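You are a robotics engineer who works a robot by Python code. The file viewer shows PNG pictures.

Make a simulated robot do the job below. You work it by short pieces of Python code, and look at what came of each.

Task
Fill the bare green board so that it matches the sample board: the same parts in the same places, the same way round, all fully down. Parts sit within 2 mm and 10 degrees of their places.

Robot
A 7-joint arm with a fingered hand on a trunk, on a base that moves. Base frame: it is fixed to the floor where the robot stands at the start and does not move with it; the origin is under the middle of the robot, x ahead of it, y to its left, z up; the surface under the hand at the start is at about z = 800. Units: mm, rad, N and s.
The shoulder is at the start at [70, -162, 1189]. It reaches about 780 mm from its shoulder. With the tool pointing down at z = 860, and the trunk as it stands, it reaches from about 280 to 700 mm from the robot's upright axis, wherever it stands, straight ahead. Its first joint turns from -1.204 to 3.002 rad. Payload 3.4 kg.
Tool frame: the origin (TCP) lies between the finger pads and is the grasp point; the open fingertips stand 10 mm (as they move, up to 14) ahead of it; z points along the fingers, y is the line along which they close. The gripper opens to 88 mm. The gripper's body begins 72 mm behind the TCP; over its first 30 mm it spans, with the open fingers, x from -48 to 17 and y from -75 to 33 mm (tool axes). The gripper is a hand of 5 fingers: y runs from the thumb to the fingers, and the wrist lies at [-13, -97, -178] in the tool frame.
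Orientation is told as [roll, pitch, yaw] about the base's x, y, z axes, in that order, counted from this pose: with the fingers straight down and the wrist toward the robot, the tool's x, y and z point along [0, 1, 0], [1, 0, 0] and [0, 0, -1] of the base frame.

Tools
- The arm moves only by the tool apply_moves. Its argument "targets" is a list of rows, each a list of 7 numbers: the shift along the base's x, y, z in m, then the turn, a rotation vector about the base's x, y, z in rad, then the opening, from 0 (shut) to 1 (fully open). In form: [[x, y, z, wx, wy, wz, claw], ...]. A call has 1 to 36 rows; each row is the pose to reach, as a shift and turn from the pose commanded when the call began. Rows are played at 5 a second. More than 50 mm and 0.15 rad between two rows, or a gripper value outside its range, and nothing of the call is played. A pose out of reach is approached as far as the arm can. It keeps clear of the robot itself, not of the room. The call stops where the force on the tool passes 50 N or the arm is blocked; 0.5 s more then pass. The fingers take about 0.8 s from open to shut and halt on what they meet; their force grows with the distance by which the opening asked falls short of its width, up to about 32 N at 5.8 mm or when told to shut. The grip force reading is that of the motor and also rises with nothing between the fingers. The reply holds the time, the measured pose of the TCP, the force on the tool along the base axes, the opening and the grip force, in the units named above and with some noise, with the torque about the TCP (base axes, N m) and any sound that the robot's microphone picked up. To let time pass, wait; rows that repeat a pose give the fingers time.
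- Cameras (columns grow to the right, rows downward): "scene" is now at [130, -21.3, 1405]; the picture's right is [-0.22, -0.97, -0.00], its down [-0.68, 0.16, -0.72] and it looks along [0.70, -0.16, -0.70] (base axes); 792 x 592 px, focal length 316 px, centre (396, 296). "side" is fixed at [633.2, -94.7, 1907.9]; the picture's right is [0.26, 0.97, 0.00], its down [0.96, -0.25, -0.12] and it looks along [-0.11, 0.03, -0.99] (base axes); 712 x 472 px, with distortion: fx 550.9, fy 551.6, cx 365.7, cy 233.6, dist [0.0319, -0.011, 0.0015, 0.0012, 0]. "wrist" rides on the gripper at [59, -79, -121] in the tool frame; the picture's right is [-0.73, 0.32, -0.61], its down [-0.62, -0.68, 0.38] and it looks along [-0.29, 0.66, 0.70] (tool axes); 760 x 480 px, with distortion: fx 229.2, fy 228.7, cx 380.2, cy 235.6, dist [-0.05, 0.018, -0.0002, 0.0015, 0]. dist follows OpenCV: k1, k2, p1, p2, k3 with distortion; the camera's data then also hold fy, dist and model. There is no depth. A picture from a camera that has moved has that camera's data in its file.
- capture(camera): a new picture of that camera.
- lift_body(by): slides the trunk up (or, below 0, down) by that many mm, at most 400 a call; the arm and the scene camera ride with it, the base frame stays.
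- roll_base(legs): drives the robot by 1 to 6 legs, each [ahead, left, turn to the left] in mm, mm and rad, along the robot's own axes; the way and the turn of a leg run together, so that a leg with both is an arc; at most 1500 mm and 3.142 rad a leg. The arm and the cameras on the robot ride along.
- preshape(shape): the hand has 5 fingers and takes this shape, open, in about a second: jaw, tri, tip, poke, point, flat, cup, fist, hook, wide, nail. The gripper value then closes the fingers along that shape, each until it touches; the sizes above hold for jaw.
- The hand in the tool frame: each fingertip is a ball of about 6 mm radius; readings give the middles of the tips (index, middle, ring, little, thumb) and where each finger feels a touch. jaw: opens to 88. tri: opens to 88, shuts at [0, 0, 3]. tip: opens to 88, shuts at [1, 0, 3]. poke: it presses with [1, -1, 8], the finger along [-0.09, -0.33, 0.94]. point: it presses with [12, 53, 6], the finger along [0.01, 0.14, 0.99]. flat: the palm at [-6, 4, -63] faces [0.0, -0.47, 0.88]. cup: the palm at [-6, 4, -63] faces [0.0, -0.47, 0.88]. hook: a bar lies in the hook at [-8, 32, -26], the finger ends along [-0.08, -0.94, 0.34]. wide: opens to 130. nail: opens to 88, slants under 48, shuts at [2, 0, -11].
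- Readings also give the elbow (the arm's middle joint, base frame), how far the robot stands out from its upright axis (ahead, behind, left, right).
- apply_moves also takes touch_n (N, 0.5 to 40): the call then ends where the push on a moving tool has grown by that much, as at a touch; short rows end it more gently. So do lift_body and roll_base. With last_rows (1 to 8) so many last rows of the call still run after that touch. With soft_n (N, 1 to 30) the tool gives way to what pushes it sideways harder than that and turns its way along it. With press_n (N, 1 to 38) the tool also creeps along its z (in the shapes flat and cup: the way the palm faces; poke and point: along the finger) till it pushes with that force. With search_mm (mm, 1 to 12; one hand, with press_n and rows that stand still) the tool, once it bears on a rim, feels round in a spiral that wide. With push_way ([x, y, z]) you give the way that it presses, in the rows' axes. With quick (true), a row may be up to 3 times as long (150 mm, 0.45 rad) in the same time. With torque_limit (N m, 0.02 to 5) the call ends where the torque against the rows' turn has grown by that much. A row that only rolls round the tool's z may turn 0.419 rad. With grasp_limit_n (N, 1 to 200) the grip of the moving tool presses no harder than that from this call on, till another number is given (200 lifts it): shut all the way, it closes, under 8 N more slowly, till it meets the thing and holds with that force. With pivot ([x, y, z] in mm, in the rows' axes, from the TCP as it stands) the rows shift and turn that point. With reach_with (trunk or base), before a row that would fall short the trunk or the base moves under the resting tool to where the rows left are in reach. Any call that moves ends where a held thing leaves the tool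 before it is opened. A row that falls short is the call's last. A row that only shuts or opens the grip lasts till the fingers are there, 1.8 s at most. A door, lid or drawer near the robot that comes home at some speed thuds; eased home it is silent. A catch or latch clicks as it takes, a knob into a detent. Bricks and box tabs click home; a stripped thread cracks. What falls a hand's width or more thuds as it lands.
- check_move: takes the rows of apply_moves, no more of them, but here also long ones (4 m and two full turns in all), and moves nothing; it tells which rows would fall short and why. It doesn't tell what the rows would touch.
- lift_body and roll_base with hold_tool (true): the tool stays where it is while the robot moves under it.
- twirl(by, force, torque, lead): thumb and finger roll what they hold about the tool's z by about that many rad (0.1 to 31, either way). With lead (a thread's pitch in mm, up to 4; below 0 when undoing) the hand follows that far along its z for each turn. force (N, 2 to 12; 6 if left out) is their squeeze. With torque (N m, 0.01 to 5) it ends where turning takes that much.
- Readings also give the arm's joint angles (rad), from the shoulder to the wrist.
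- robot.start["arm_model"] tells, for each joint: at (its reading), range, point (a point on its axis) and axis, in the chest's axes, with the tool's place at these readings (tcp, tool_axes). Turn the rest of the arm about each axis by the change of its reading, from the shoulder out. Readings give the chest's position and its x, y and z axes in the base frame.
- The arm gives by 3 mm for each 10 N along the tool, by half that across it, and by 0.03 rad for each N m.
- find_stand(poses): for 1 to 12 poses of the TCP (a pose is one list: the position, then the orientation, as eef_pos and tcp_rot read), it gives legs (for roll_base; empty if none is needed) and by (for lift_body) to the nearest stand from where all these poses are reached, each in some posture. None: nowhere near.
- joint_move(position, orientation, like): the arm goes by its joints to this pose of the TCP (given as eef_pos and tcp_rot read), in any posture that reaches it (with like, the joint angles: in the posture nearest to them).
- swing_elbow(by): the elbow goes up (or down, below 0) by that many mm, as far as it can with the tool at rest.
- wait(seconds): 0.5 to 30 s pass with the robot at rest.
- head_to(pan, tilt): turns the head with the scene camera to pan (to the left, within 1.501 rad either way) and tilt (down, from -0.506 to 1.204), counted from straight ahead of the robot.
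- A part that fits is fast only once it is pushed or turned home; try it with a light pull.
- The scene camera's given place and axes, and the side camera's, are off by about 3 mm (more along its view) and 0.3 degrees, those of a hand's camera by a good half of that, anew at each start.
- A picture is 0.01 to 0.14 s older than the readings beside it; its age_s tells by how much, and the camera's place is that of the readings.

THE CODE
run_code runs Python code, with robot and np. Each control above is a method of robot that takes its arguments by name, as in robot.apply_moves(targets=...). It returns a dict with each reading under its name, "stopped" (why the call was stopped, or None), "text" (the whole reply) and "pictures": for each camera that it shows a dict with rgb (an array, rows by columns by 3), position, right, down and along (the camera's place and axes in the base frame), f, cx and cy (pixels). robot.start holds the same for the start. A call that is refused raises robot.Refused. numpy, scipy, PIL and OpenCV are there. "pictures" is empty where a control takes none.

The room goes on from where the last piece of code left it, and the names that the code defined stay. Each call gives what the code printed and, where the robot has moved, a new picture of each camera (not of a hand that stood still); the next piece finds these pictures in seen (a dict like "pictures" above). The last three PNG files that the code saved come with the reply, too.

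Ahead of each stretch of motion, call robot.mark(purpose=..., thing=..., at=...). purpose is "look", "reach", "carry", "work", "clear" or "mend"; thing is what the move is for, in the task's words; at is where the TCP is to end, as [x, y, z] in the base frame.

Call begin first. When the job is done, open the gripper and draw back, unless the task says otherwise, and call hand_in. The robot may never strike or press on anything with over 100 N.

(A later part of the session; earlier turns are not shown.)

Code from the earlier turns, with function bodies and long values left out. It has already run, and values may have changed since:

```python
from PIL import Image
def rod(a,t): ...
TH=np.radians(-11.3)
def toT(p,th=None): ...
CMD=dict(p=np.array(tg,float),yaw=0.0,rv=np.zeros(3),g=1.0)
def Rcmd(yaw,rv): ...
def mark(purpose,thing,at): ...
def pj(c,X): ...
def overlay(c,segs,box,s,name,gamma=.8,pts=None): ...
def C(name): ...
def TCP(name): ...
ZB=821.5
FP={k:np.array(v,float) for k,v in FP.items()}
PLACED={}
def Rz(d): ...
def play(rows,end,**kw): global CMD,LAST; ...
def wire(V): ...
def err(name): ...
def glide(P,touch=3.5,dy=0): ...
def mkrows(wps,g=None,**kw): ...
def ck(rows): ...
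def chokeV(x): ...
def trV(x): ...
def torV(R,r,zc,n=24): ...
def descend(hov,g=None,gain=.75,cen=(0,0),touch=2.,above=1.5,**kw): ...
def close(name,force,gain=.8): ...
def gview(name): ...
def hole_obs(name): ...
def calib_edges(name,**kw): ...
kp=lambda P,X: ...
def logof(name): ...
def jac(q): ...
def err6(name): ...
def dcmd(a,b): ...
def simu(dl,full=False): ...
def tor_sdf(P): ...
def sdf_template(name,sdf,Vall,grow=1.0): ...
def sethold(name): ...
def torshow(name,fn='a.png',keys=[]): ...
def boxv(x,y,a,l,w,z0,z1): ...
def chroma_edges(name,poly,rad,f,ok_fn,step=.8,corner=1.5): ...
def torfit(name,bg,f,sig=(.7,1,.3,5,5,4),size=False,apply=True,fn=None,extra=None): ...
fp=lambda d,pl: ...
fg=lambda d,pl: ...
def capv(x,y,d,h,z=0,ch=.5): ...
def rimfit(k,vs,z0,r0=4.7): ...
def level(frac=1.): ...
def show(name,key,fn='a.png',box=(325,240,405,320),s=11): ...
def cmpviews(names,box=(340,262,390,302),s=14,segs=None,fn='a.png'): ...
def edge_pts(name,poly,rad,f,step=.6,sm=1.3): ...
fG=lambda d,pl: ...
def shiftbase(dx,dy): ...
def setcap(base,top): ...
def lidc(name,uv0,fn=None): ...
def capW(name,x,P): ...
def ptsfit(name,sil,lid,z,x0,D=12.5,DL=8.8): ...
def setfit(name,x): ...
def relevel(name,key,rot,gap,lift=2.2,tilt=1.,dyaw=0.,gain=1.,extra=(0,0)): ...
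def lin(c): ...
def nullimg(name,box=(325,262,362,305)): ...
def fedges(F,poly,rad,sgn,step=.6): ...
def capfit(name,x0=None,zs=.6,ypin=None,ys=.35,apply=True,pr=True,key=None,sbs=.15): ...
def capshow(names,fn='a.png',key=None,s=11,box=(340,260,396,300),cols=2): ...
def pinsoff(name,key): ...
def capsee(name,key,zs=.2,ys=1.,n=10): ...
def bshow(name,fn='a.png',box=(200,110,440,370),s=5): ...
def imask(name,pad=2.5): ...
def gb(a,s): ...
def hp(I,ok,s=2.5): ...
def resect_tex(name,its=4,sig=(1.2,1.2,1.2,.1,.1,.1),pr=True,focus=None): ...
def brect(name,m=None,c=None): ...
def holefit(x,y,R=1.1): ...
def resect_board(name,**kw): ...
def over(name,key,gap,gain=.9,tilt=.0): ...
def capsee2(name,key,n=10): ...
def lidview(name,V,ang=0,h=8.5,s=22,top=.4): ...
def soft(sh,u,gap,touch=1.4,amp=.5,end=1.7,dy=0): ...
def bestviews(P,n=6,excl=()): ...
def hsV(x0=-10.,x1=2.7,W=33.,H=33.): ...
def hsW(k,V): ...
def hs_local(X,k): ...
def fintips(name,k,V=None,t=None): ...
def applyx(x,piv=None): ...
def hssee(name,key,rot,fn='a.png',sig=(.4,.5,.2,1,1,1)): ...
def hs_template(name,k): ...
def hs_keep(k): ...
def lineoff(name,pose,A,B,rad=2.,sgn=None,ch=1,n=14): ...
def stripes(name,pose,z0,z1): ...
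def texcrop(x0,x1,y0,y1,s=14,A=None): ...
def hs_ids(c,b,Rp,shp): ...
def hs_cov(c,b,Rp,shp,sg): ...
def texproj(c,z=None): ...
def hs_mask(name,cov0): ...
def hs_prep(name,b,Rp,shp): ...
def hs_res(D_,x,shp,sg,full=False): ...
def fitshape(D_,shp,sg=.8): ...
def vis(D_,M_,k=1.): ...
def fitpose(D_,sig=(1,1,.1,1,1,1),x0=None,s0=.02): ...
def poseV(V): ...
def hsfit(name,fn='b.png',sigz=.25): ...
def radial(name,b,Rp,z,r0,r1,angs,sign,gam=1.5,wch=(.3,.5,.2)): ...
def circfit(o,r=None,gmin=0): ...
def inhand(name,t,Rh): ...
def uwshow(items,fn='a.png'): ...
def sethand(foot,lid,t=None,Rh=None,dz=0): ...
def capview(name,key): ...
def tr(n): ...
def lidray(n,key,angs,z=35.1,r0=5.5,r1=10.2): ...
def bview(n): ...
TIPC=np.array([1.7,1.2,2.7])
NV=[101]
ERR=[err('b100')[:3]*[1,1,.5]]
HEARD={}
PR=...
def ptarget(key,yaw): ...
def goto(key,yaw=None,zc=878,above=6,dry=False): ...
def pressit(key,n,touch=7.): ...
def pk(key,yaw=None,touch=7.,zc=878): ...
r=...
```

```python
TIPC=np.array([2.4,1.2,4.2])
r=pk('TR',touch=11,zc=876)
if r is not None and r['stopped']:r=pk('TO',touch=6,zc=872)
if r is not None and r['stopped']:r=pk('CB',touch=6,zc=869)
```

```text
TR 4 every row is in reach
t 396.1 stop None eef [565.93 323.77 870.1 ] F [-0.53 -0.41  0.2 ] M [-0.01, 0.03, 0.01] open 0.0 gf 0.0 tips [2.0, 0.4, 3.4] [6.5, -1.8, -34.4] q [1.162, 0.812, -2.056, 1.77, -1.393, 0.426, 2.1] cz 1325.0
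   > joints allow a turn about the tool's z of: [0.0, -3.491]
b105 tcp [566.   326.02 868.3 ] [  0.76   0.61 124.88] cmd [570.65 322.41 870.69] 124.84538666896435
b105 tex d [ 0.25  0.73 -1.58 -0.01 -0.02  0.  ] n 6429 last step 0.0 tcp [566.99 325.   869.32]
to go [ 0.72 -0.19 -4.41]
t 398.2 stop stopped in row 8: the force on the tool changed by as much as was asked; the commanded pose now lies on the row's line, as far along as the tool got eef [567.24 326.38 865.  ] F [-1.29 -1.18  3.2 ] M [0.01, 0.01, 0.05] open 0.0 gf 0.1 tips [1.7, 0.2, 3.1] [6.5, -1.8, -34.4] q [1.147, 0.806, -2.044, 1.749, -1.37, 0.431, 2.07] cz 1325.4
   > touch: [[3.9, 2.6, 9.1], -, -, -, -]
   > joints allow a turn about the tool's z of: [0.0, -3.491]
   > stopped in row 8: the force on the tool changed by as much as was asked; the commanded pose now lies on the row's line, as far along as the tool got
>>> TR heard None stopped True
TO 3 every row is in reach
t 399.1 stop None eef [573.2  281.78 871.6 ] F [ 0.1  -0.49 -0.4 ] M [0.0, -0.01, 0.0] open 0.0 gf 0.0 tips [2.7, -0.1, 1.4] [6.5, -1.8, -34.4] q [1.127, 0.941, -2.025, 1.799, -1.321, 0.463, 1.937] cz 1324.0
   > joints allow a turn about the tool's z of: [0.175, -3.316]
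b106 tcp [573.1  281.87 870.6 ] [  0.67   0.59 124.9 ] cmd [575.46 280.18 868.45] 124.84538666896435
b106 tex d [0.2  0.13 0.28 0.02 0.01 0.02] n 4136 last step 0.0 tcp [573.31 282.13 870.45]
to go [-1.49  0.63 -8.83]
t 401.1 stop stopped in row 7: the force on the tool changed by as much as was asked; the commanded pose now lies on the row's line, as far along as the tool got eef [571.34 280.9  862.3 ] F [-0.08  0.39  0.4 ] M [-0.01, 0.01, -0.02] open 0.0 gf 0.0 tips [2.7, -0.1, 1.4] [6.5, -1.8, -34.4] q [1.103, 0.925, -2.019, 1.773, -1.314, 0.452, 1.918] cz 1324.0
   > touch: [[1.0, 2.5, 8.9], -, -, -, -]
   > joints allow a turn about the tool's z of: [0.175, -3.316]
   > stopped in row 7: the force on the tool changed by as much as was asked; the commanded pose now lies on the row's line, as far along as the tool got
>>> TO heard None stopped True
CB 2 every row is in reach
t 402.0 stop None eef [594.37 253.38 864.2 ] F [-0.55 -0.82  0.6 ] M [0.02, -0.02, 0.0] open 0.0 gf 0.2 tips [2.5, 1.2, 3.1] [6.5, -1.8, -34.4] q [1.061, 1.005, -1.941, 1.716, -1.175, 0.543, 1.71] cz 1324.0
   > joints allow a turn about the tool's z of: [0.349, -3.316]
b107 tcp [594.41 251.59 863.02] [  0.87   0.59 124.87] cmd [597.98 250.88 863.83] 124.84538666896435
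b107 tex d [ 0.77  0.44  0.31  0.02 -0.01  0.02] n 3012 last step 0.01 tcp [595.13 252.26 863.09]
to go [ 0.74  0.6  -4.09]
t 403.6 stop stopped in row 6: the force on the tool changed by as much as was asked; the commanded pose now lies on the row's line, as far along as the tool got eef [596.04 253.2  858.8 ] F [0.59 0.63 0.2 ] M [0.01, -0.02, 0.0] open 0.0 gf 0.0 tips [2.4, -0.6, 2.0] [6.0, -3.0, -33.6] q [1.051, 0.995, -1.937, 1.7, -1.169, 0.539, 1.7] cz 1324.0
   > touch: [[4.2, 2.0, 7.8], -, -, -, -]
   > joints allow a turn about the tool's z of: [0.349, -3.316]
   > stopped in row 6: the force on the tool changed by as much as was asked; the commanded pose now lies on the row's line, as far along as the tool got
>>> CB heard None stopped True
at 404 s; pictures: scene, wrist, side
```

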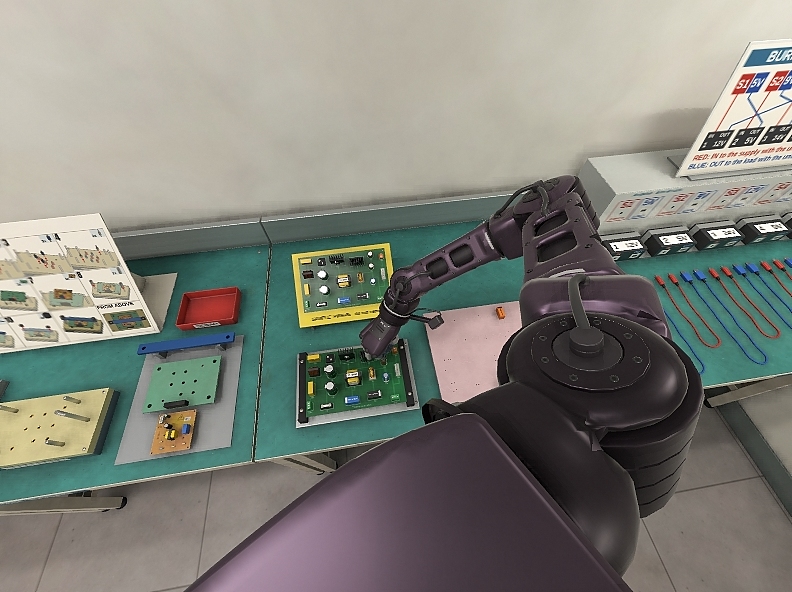

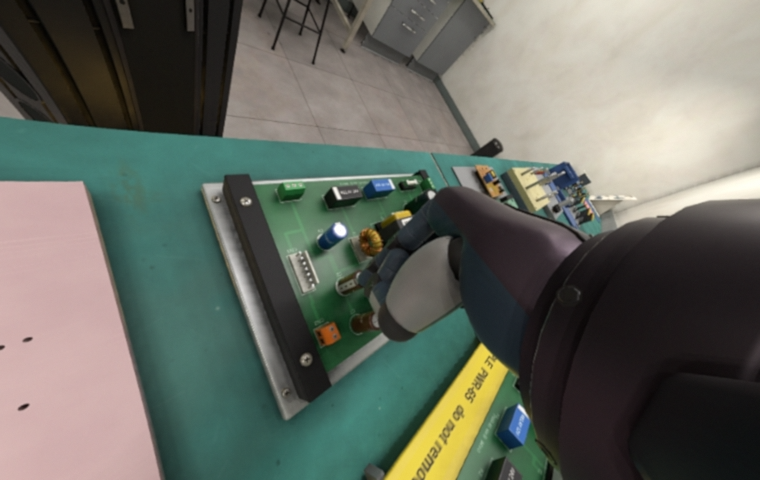

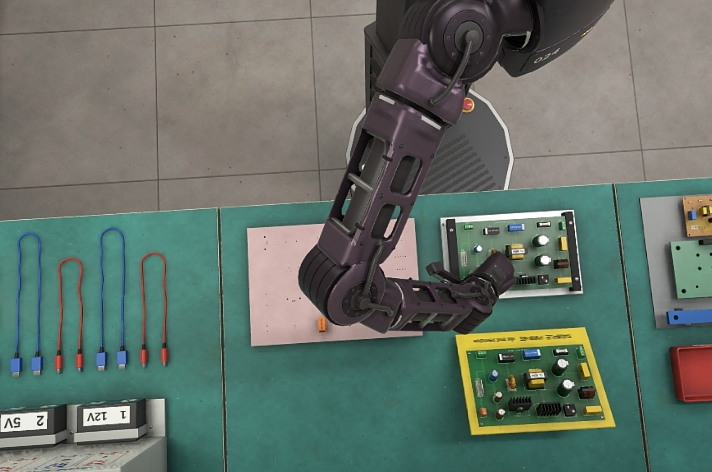

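```python
r=pk('HD',touch=7,zc=866)
if r is not None and r['stopped']:r=pk('GB',touch=8,zc=858)
if r is not None and r['stopped']:r=pk('FU',touch=7,zc=858)
print(HEARD)
```

```text
HD 2 every row is in reach
t 404.5 stop None eef [574.78 225.9  853.6 ] F [-0.25 -0.25 -0.3 ] M [-0.01, 0.01, -0.01] open 0.0 gf 0.1 tips [2.4, -0.6, 2.0] [6.0, -3.0, -33.6] q [1.011, 1.065, -1.96, 1.763, -1.201, 0.49, 1.674] cz 1324.0
   > joints allow a turn about the tool's z of: [0.175, -3.142]
b108 tcp [576.19 226.05 852.92] [  0.72   0.69 124.89] cmd [577.85 226.37 852.27] 124.84538666896435
b108 tex d [-0.27 -0.76  0.28 -0.01  0.   -0.05] n 1634 last step 0.0 tcp [575.32 226.2  852.84]
to go [-0.29  1.55 -7.03]
t 406.7 stop stopped in row 8: the force on the tool changed by as much as was asked; the commanded pose now lies on the row's line, as far along as the tool got eef [575.9  228.98 845.8 ] F [-0.57 -0.22  3.4 ] M [0.04, 0.01, 0.01] open 0.0 gf 0.1 tips [2.0, 0.5, 2.7] [6.3, -1.6, -34.7] q [0.991, 1.044, -1.951, 1.735, -1.187, 0.487, 1.658] cz 1325.4
   > touch: [[3.9, 3.2, 8.3], -, -, -, -]
   > joints allow a turn about the tool's z of: [0.175, -3.142]
   > stopped in row 8: the force on the tool changed by as much as was asked; the commanded pose now lies on the row's line, as far along as the tool got
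>>> HD heard None stopped True
GB 5 every row is in reach
t 408.3 stop None eef [511.77 240.64 853.8 ] F [ 0.92 -0.53 -0.1 ] M [0.0, -0.01, 0.02] open 0.0 gf 0.0 tips [2.9, -2.1, 1.6] [5.6, -2.6, -34.7] q [1.044, 1.023, -2.119, 1.955, -1.677, 0.323, 2.185] cz 1325.4
   > joints allow a turn about the tool's z of: [0.0, -2.967]
b109 tcp [513.82 240.13 852.46] [  0.7    0.68 124.86] cmd [515.38 238.8  853.59] 124.84538666896435
b109 tex d [-0.14 -1.2   0.53 -0.04 -0.03  0.02] n 3731 last step 0.0 tcp [512.54 240.76 852.54]
to go [ 0.34 -2.13 -4.63]
t 410.5 stop stopped in row 8: the force on the tool changed by as much as was asked; the commanded pose now lies on the row's line, as far along as the tool got eef [513.18 238.17 848.2 ] F [-0.94 -0.9   4.  ] M [-0.02, 0.04, 0.0] open 0.0 gf 0.1 tips [1.7, -0.3, 2.2] [6.4, -2.1, -33.8] q [1.03, 1.021, -2.115, 1.936, -1.642, 0.316, 2.142] cz 1325.4
   > touch: [[3.9, 2.1, 8.4], -, -, -, -]
   > joints allow a turn about the tool's z of: [0.0, -2.967]
   > stopped in row 8: the force on the tool changed by as much as was asked; the commanded pose now lies on the row's line, as far along as the tool got
>>> GB heard None stopped True
FU 9 every row is in reach
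t 412.8 stop None eef [517.34 387.28 852.3 ] F [ 0.73 -0.57  0.3 ] M [0.0, 0.02, -0.02] open 0.0 gf 0.0 tips [2.3, 0.9, 3.3] [6.4, -2.1, -33.8] q [1.047, 0.623, -1.965, 1.747, -1.787, 0.445, 2.538] cz 1325.8
   > joints allow a turn about the tool's z of: [0.175, -3.84]
b110 tcp [517.92 387.13 852.85] [  0.75   0.66 124.95] cmd [519.28 384.75 852.46] 124.84538666896435
b110 tex d [-0.63 -0.5   0.54  0.   -0.04 -0.05] n 4433 last step 0.0 tcp [517.17 387.23 852.32]
to go [-0.71 -0.5  -6.51]
t 414.9 stop stopped in row 8: the force on the tool changed by as much as was asked; the commanded pose now lies on the row's line, as far along as the tool got eef [515.52 385.18 846.8 ] F [-0.31  0.55  2.4 ] M [0.03, 0.02, 0.04] open 0.0 gf 0.0 tips [1.9, -0.7, 3.0] [6.4, -2.1, -33.8] q [1.03, 0.62, -1.962, 1.73, -1.785, 0.436, 2.524] cz 1325.7
   > touch: [[4.6, 3.5, 8.7], -, -, -, -]
   > joints allow a turn about the tool's z of: [0.0, -3.665]
   > stopped in row 8: the force on the tool changed by as much as was asked; the commanded pose now lies on the row's line, as far along as the tool got
>>> FU heard None stopped True
{'CH': None, 'X1': None, 'BR': None, 'HS1': None, 'TR': None, 'TO': None, 'CB': None, 'HD': None, 'GB': None, 'FU': None}
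at 415 s; pictures: scene, wrist, side
```

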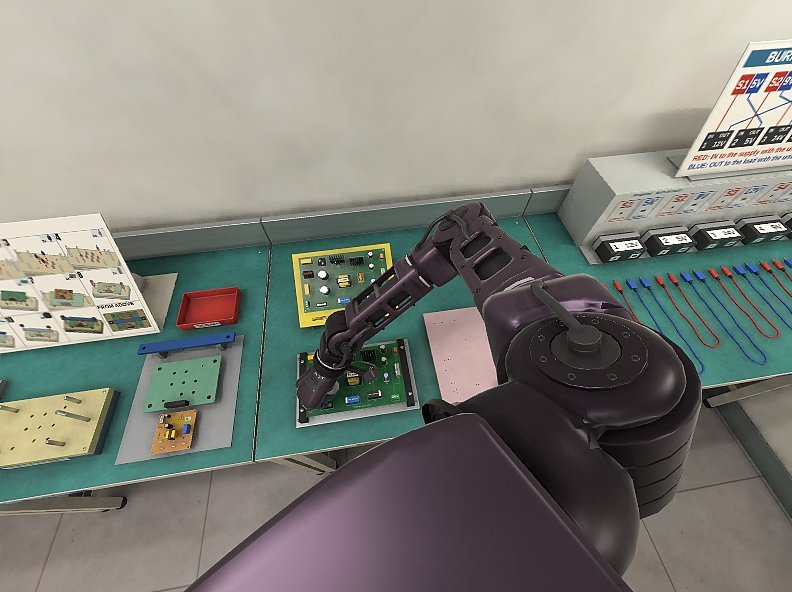

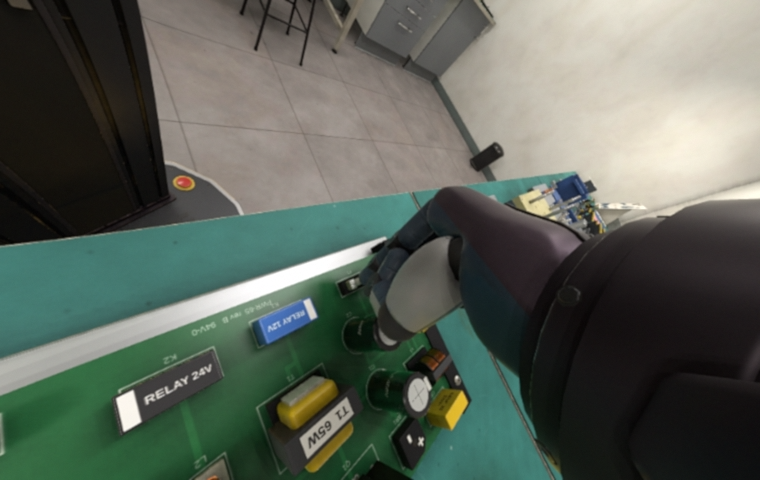

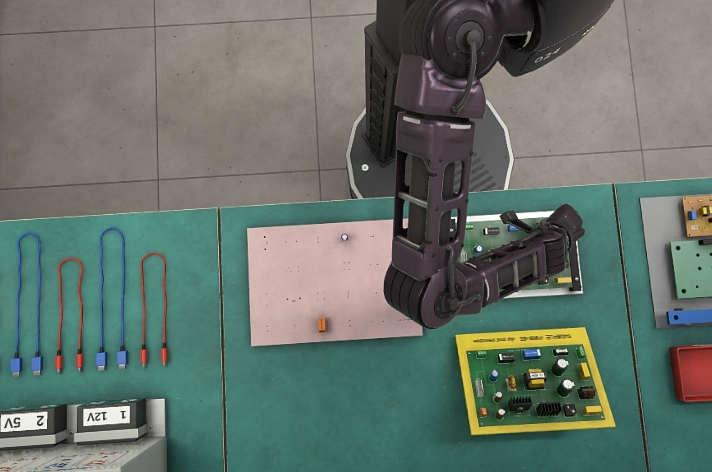

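```python
a=toT(CMD['p']);mark('clear','board',(575,415,905))
rows,end=mkrows([(a[0],a[1],885,CMD['yaw']),(575,415,905,CMD['yaw'])],blend=14,step=26);t=ck(rows);print(t)
if 'every row' in t:
    r=play(rows,end);c=bview('b111')
    segs=sum([wire(V) for V in PLACED.values()],[])
    overlay(C('b111'),segs,(60,170,420,440),5,'a.png',.75);overlay(C('b111'),[],(60,170,420,440),5,'b.png',.75)
```

```text
every row is in reach
t 416.6 stop None eef [571.87 417.55 905.4 ] F [-1.16  0.18  0.5 ] M [0.03, 0.01, -0.03] open 0.0 gf 0.1 tips [0.9, 1.3, 3.2] [6.4, -2.1, -33.8] q [1.168, 0.616, -1.868, 1.676, -1.48, 0.59, 2.32] cz 1325.9
   > joints allow a turn about the tool's z of: [0.349, -4.712]
b111 tcp [572.27 418.28 906.14] [  0.71   0.62 124.93] cmd [575. 415. 905.] 124.84538666896435
b111 tex d [-0.65  0.36  0.44 -0.05  0.07 -0.04] n 6378 last step 0.0 tcp [572.06 417.97 905.23]
at 417 s; pictures: scene, wrist, side, a.png, b.png
```

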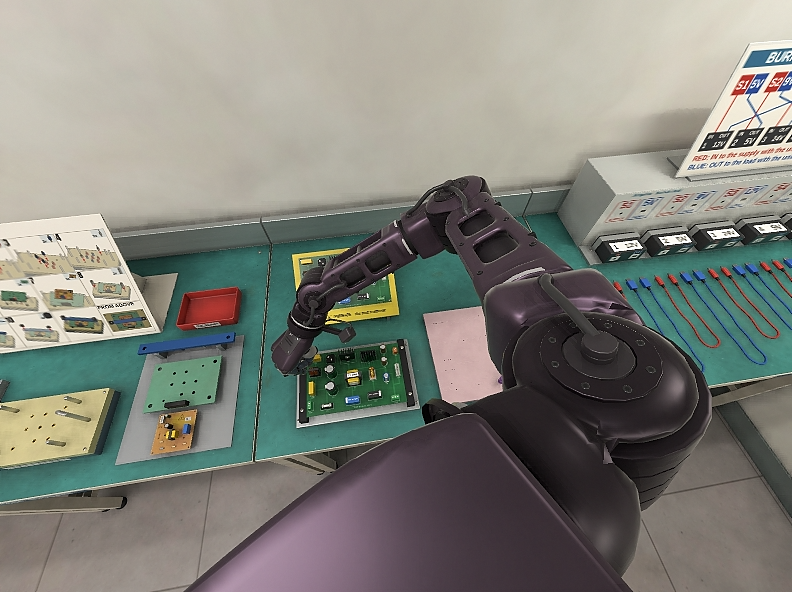

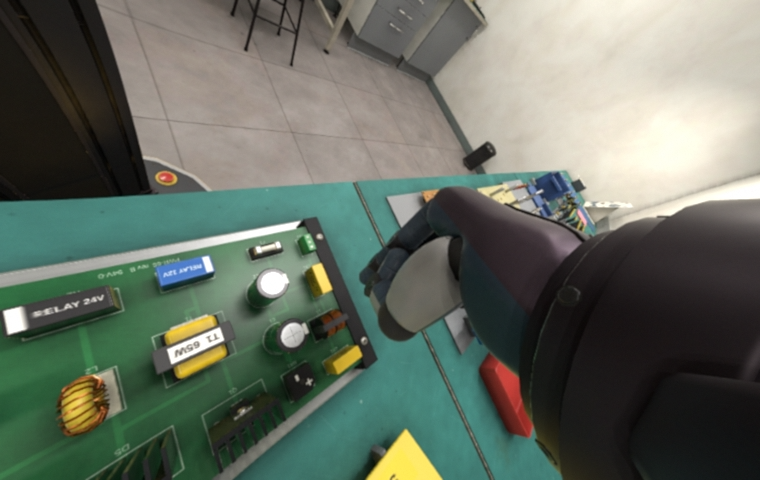

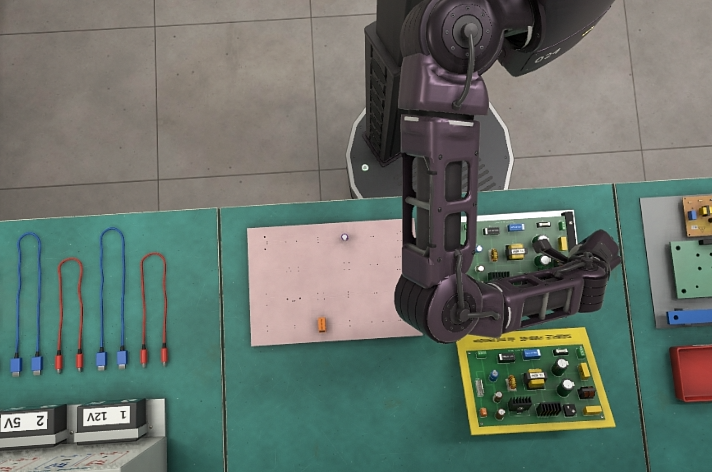

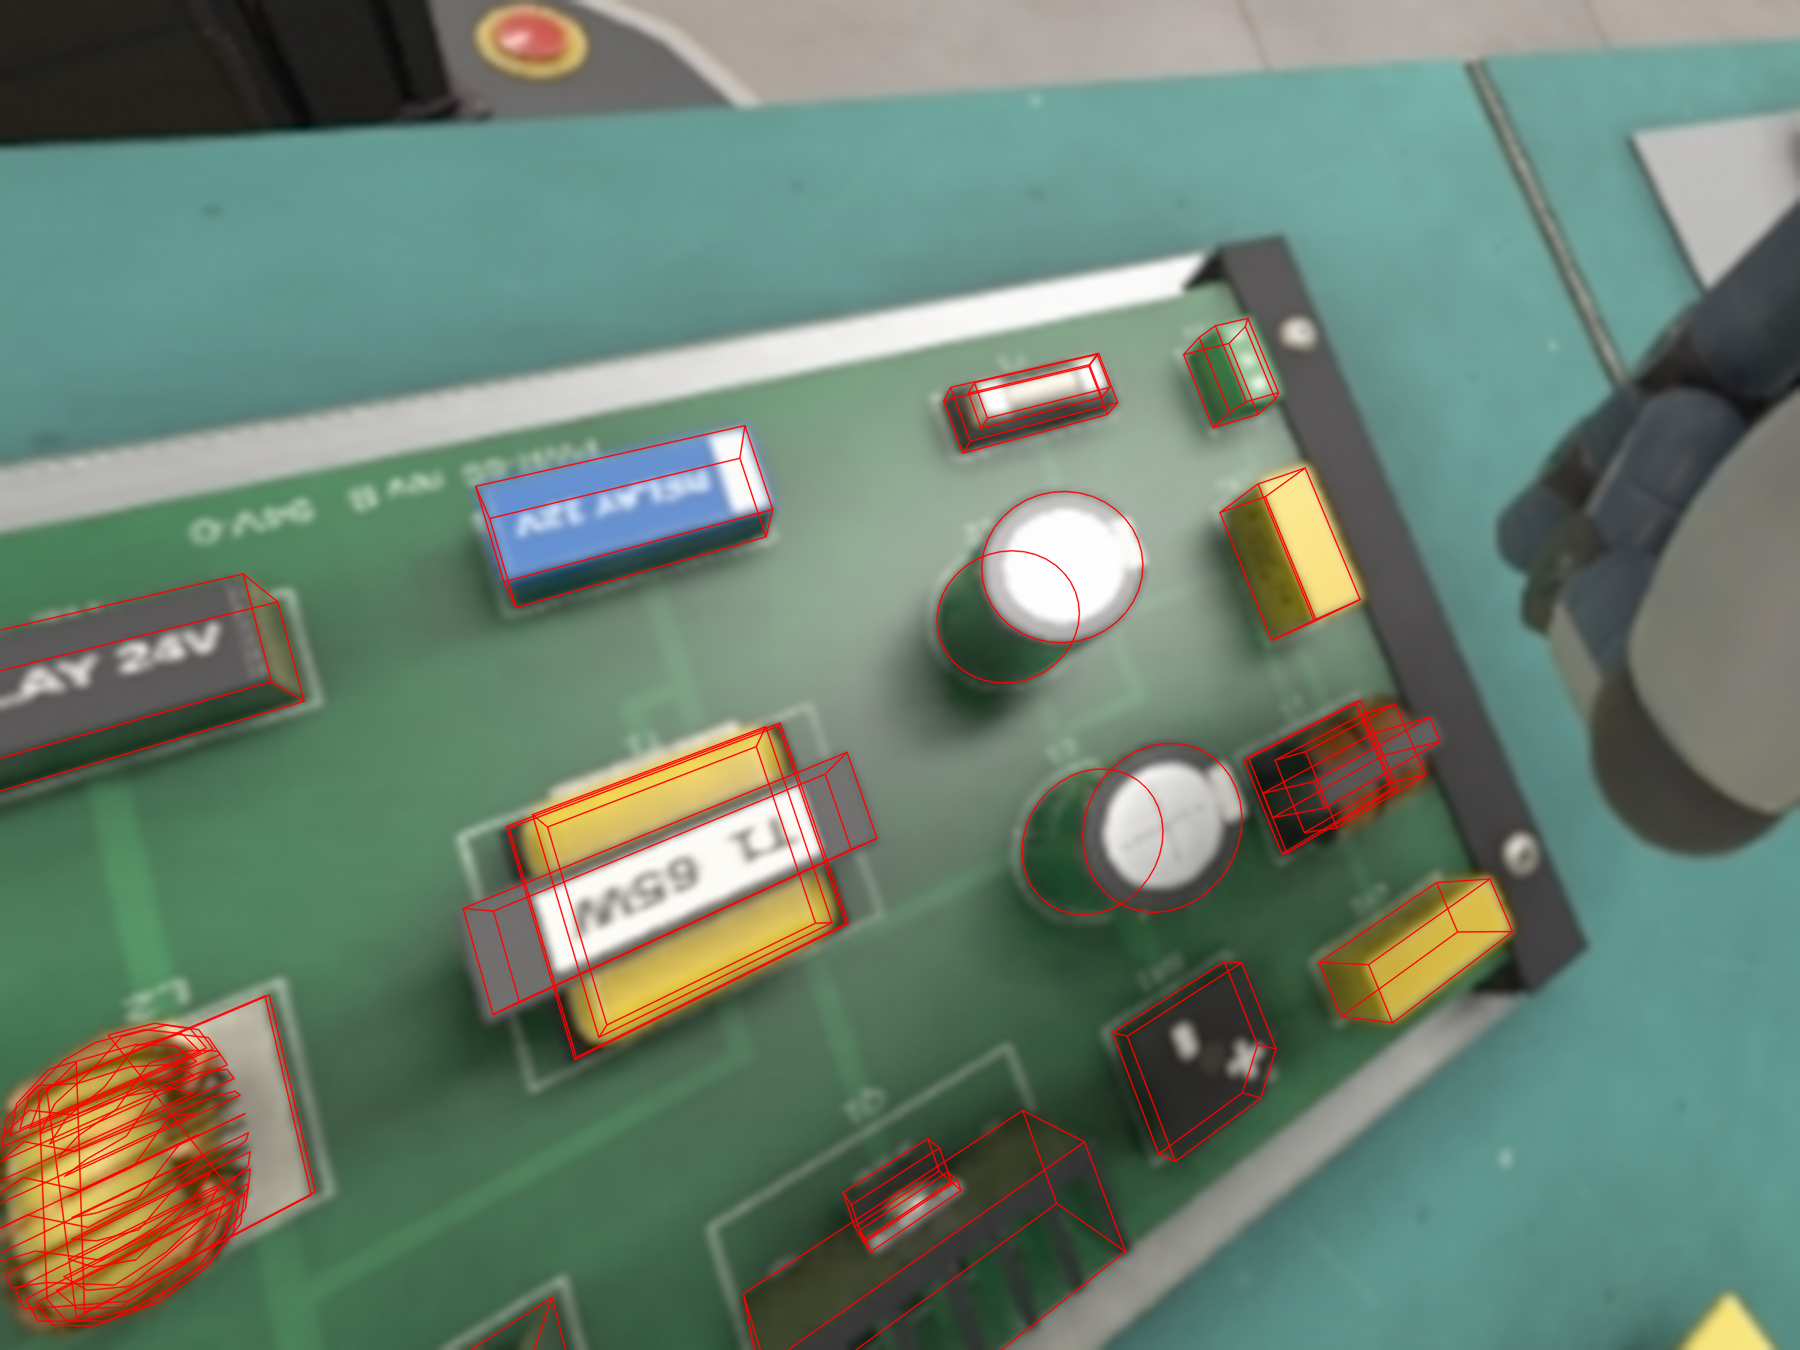

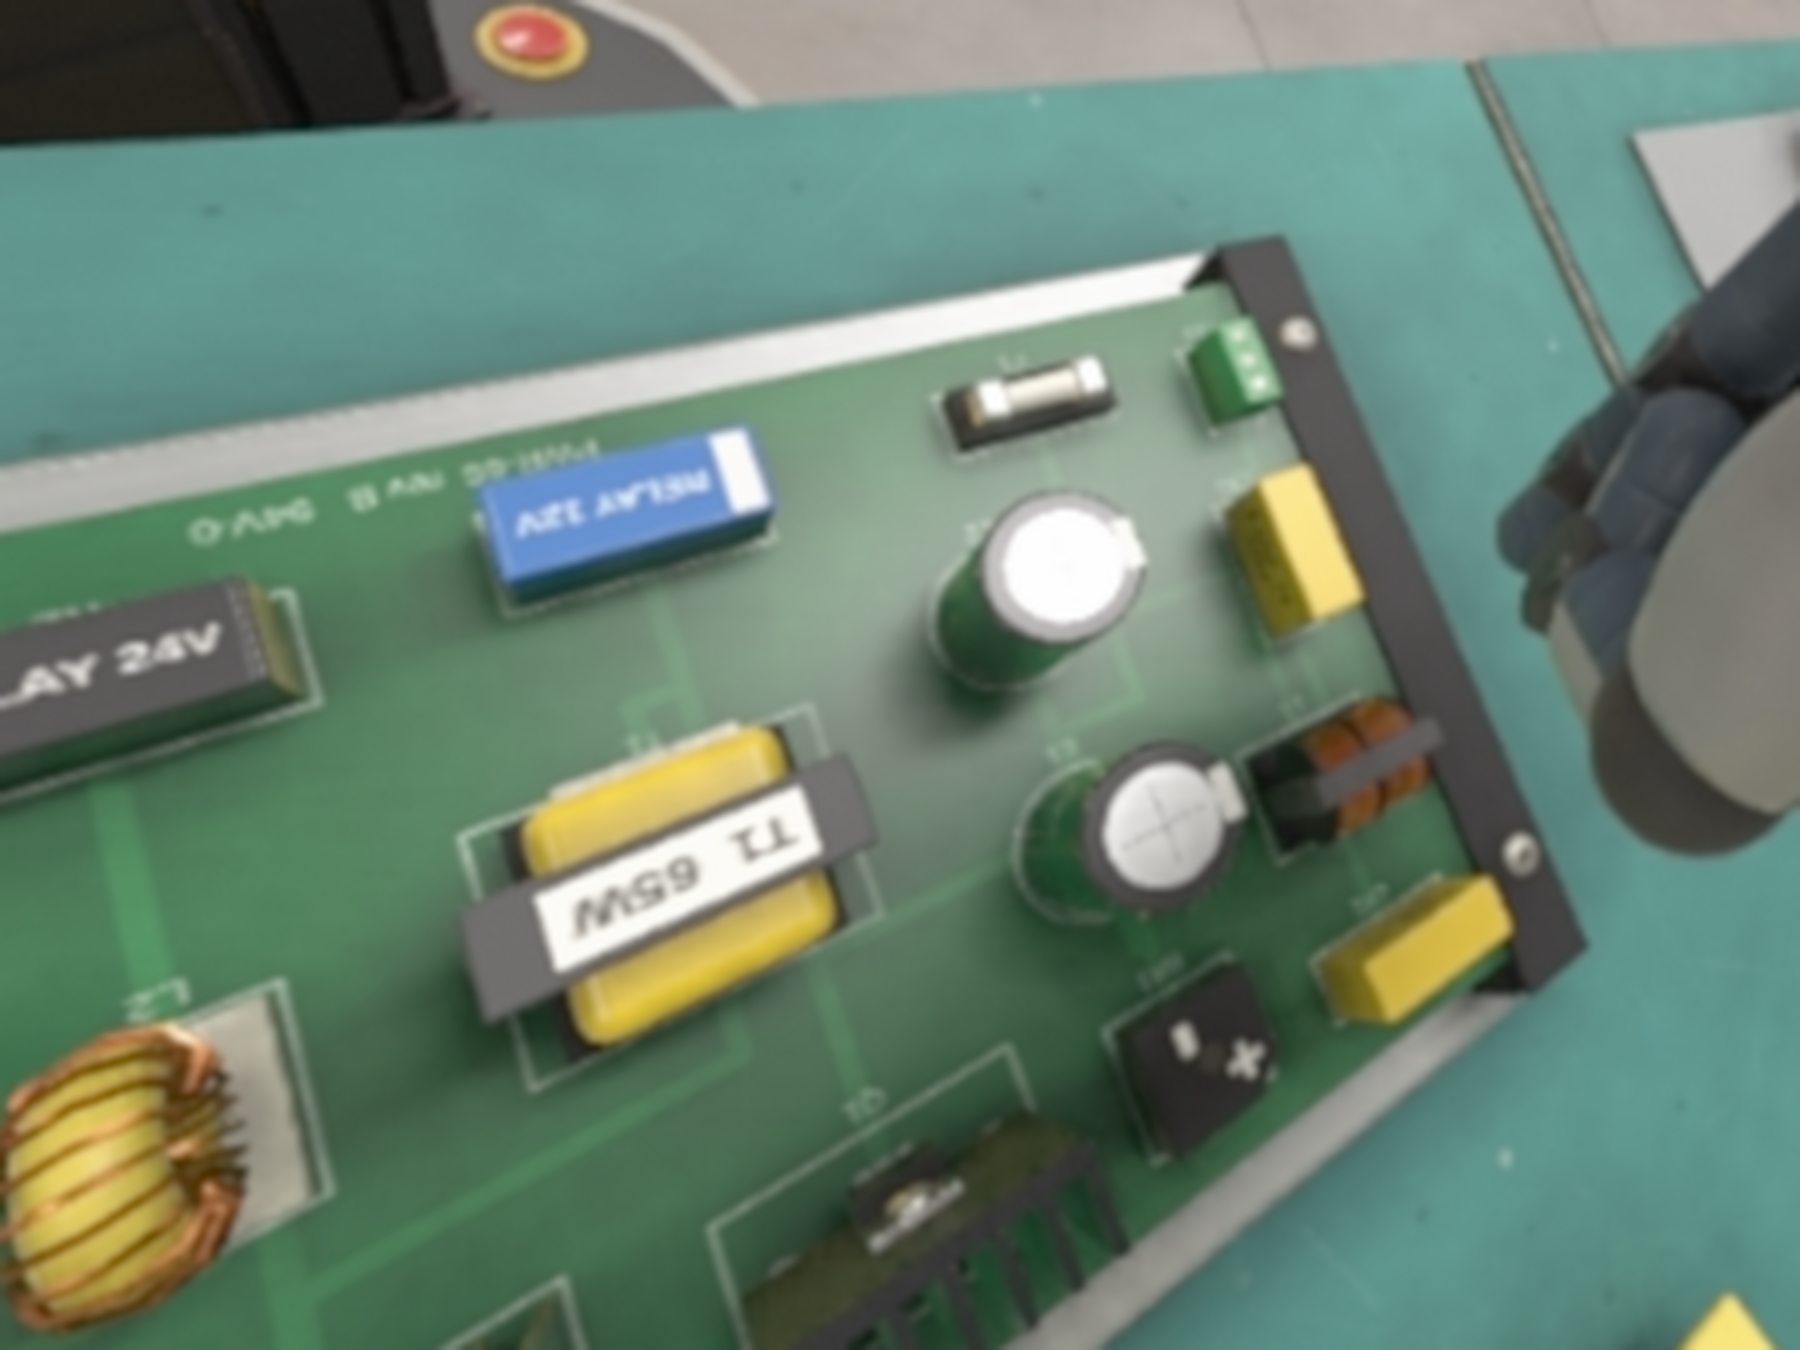

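```python
a=toT(CMD['p']);mark('clear','board',(635,335,915))
rows,end=mkrows([(635,335,915,112)],step=30);t=ck(rows);print(t)
if 'every row' in t:
    r=play(rows,end);c=bview('b112')
    segs=sum([wire(V) for k,V in PLACED.items() if k!='TO'],[])
    uv=pj(C('b112'),np.vstack(list(PLACED.values())));x0,y0=(uv.min(0)-12).astype(int);x1,y1=(uv.max(0)+12).astype(int);print(x0,y0,x1,y1)
    overlay(C('b112'),segs,(x0,y0,x1,y1),6,'a.png',.75);overlay(C('b112'),[],(x0,y0,x1,y1),6,'b.png',.75)
```

```text
every row is in reach
t 418.2 stop None eef [632.34 336.43 912.2 ] F [-0.29 -0.57 -0.1 ] M [0.01, -0.05, 0.0] open 0.0 gf 0.0 tips [0.9, 1.3, 3.2] [6.4, -2.1, -33.8] q [1.154, 0.89, -1.831, 1.73, -1.426, 0.553, 2.278] cz 1326.7
   > joints allow a turn about the tool's z of: [0.349, -4.712]
b112 tcp [633.15 336.57 912.29] [  0.38   1.13 111.86] cmd [635. 335. 915.] 112.0
b112 tex d [ 0.31 -0.22 -0.63 -0.07 -0.01 -0.02] n 7035 last step 0.0 tcp [632.96 336.5  913.05]
54 154 392 417
at 418 s; pictures: scene, wrist, side
```

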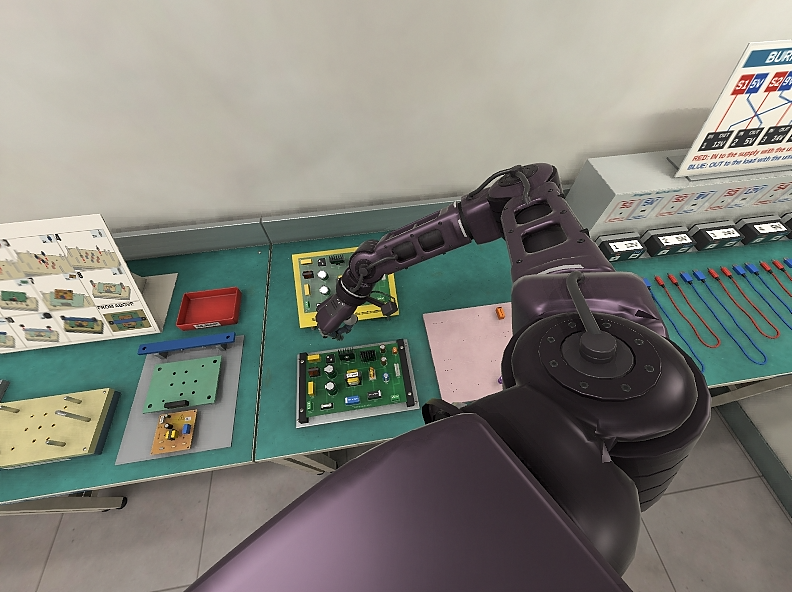

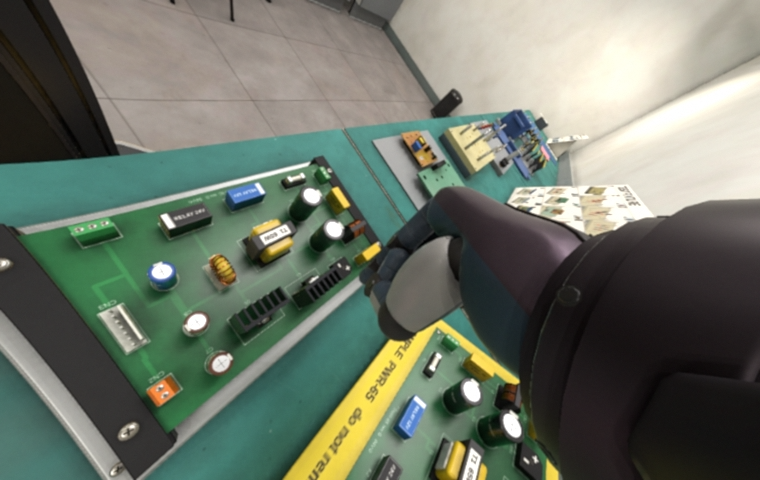

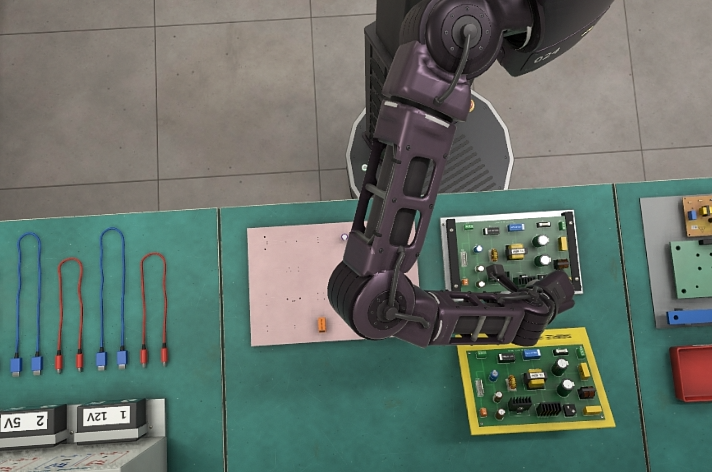

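```python
overlay(C('b112'),segs,(60,195,300,415),7,'a.png',.75);overlay(C('b112'),segs,(210,150,400,340),8,'b.png',.75);overlay(C('b112'),[],(54,154,392,417),5,'c.png',.75)
```

```text
at 418 s; pictures: a.png, b.png, c.png
```

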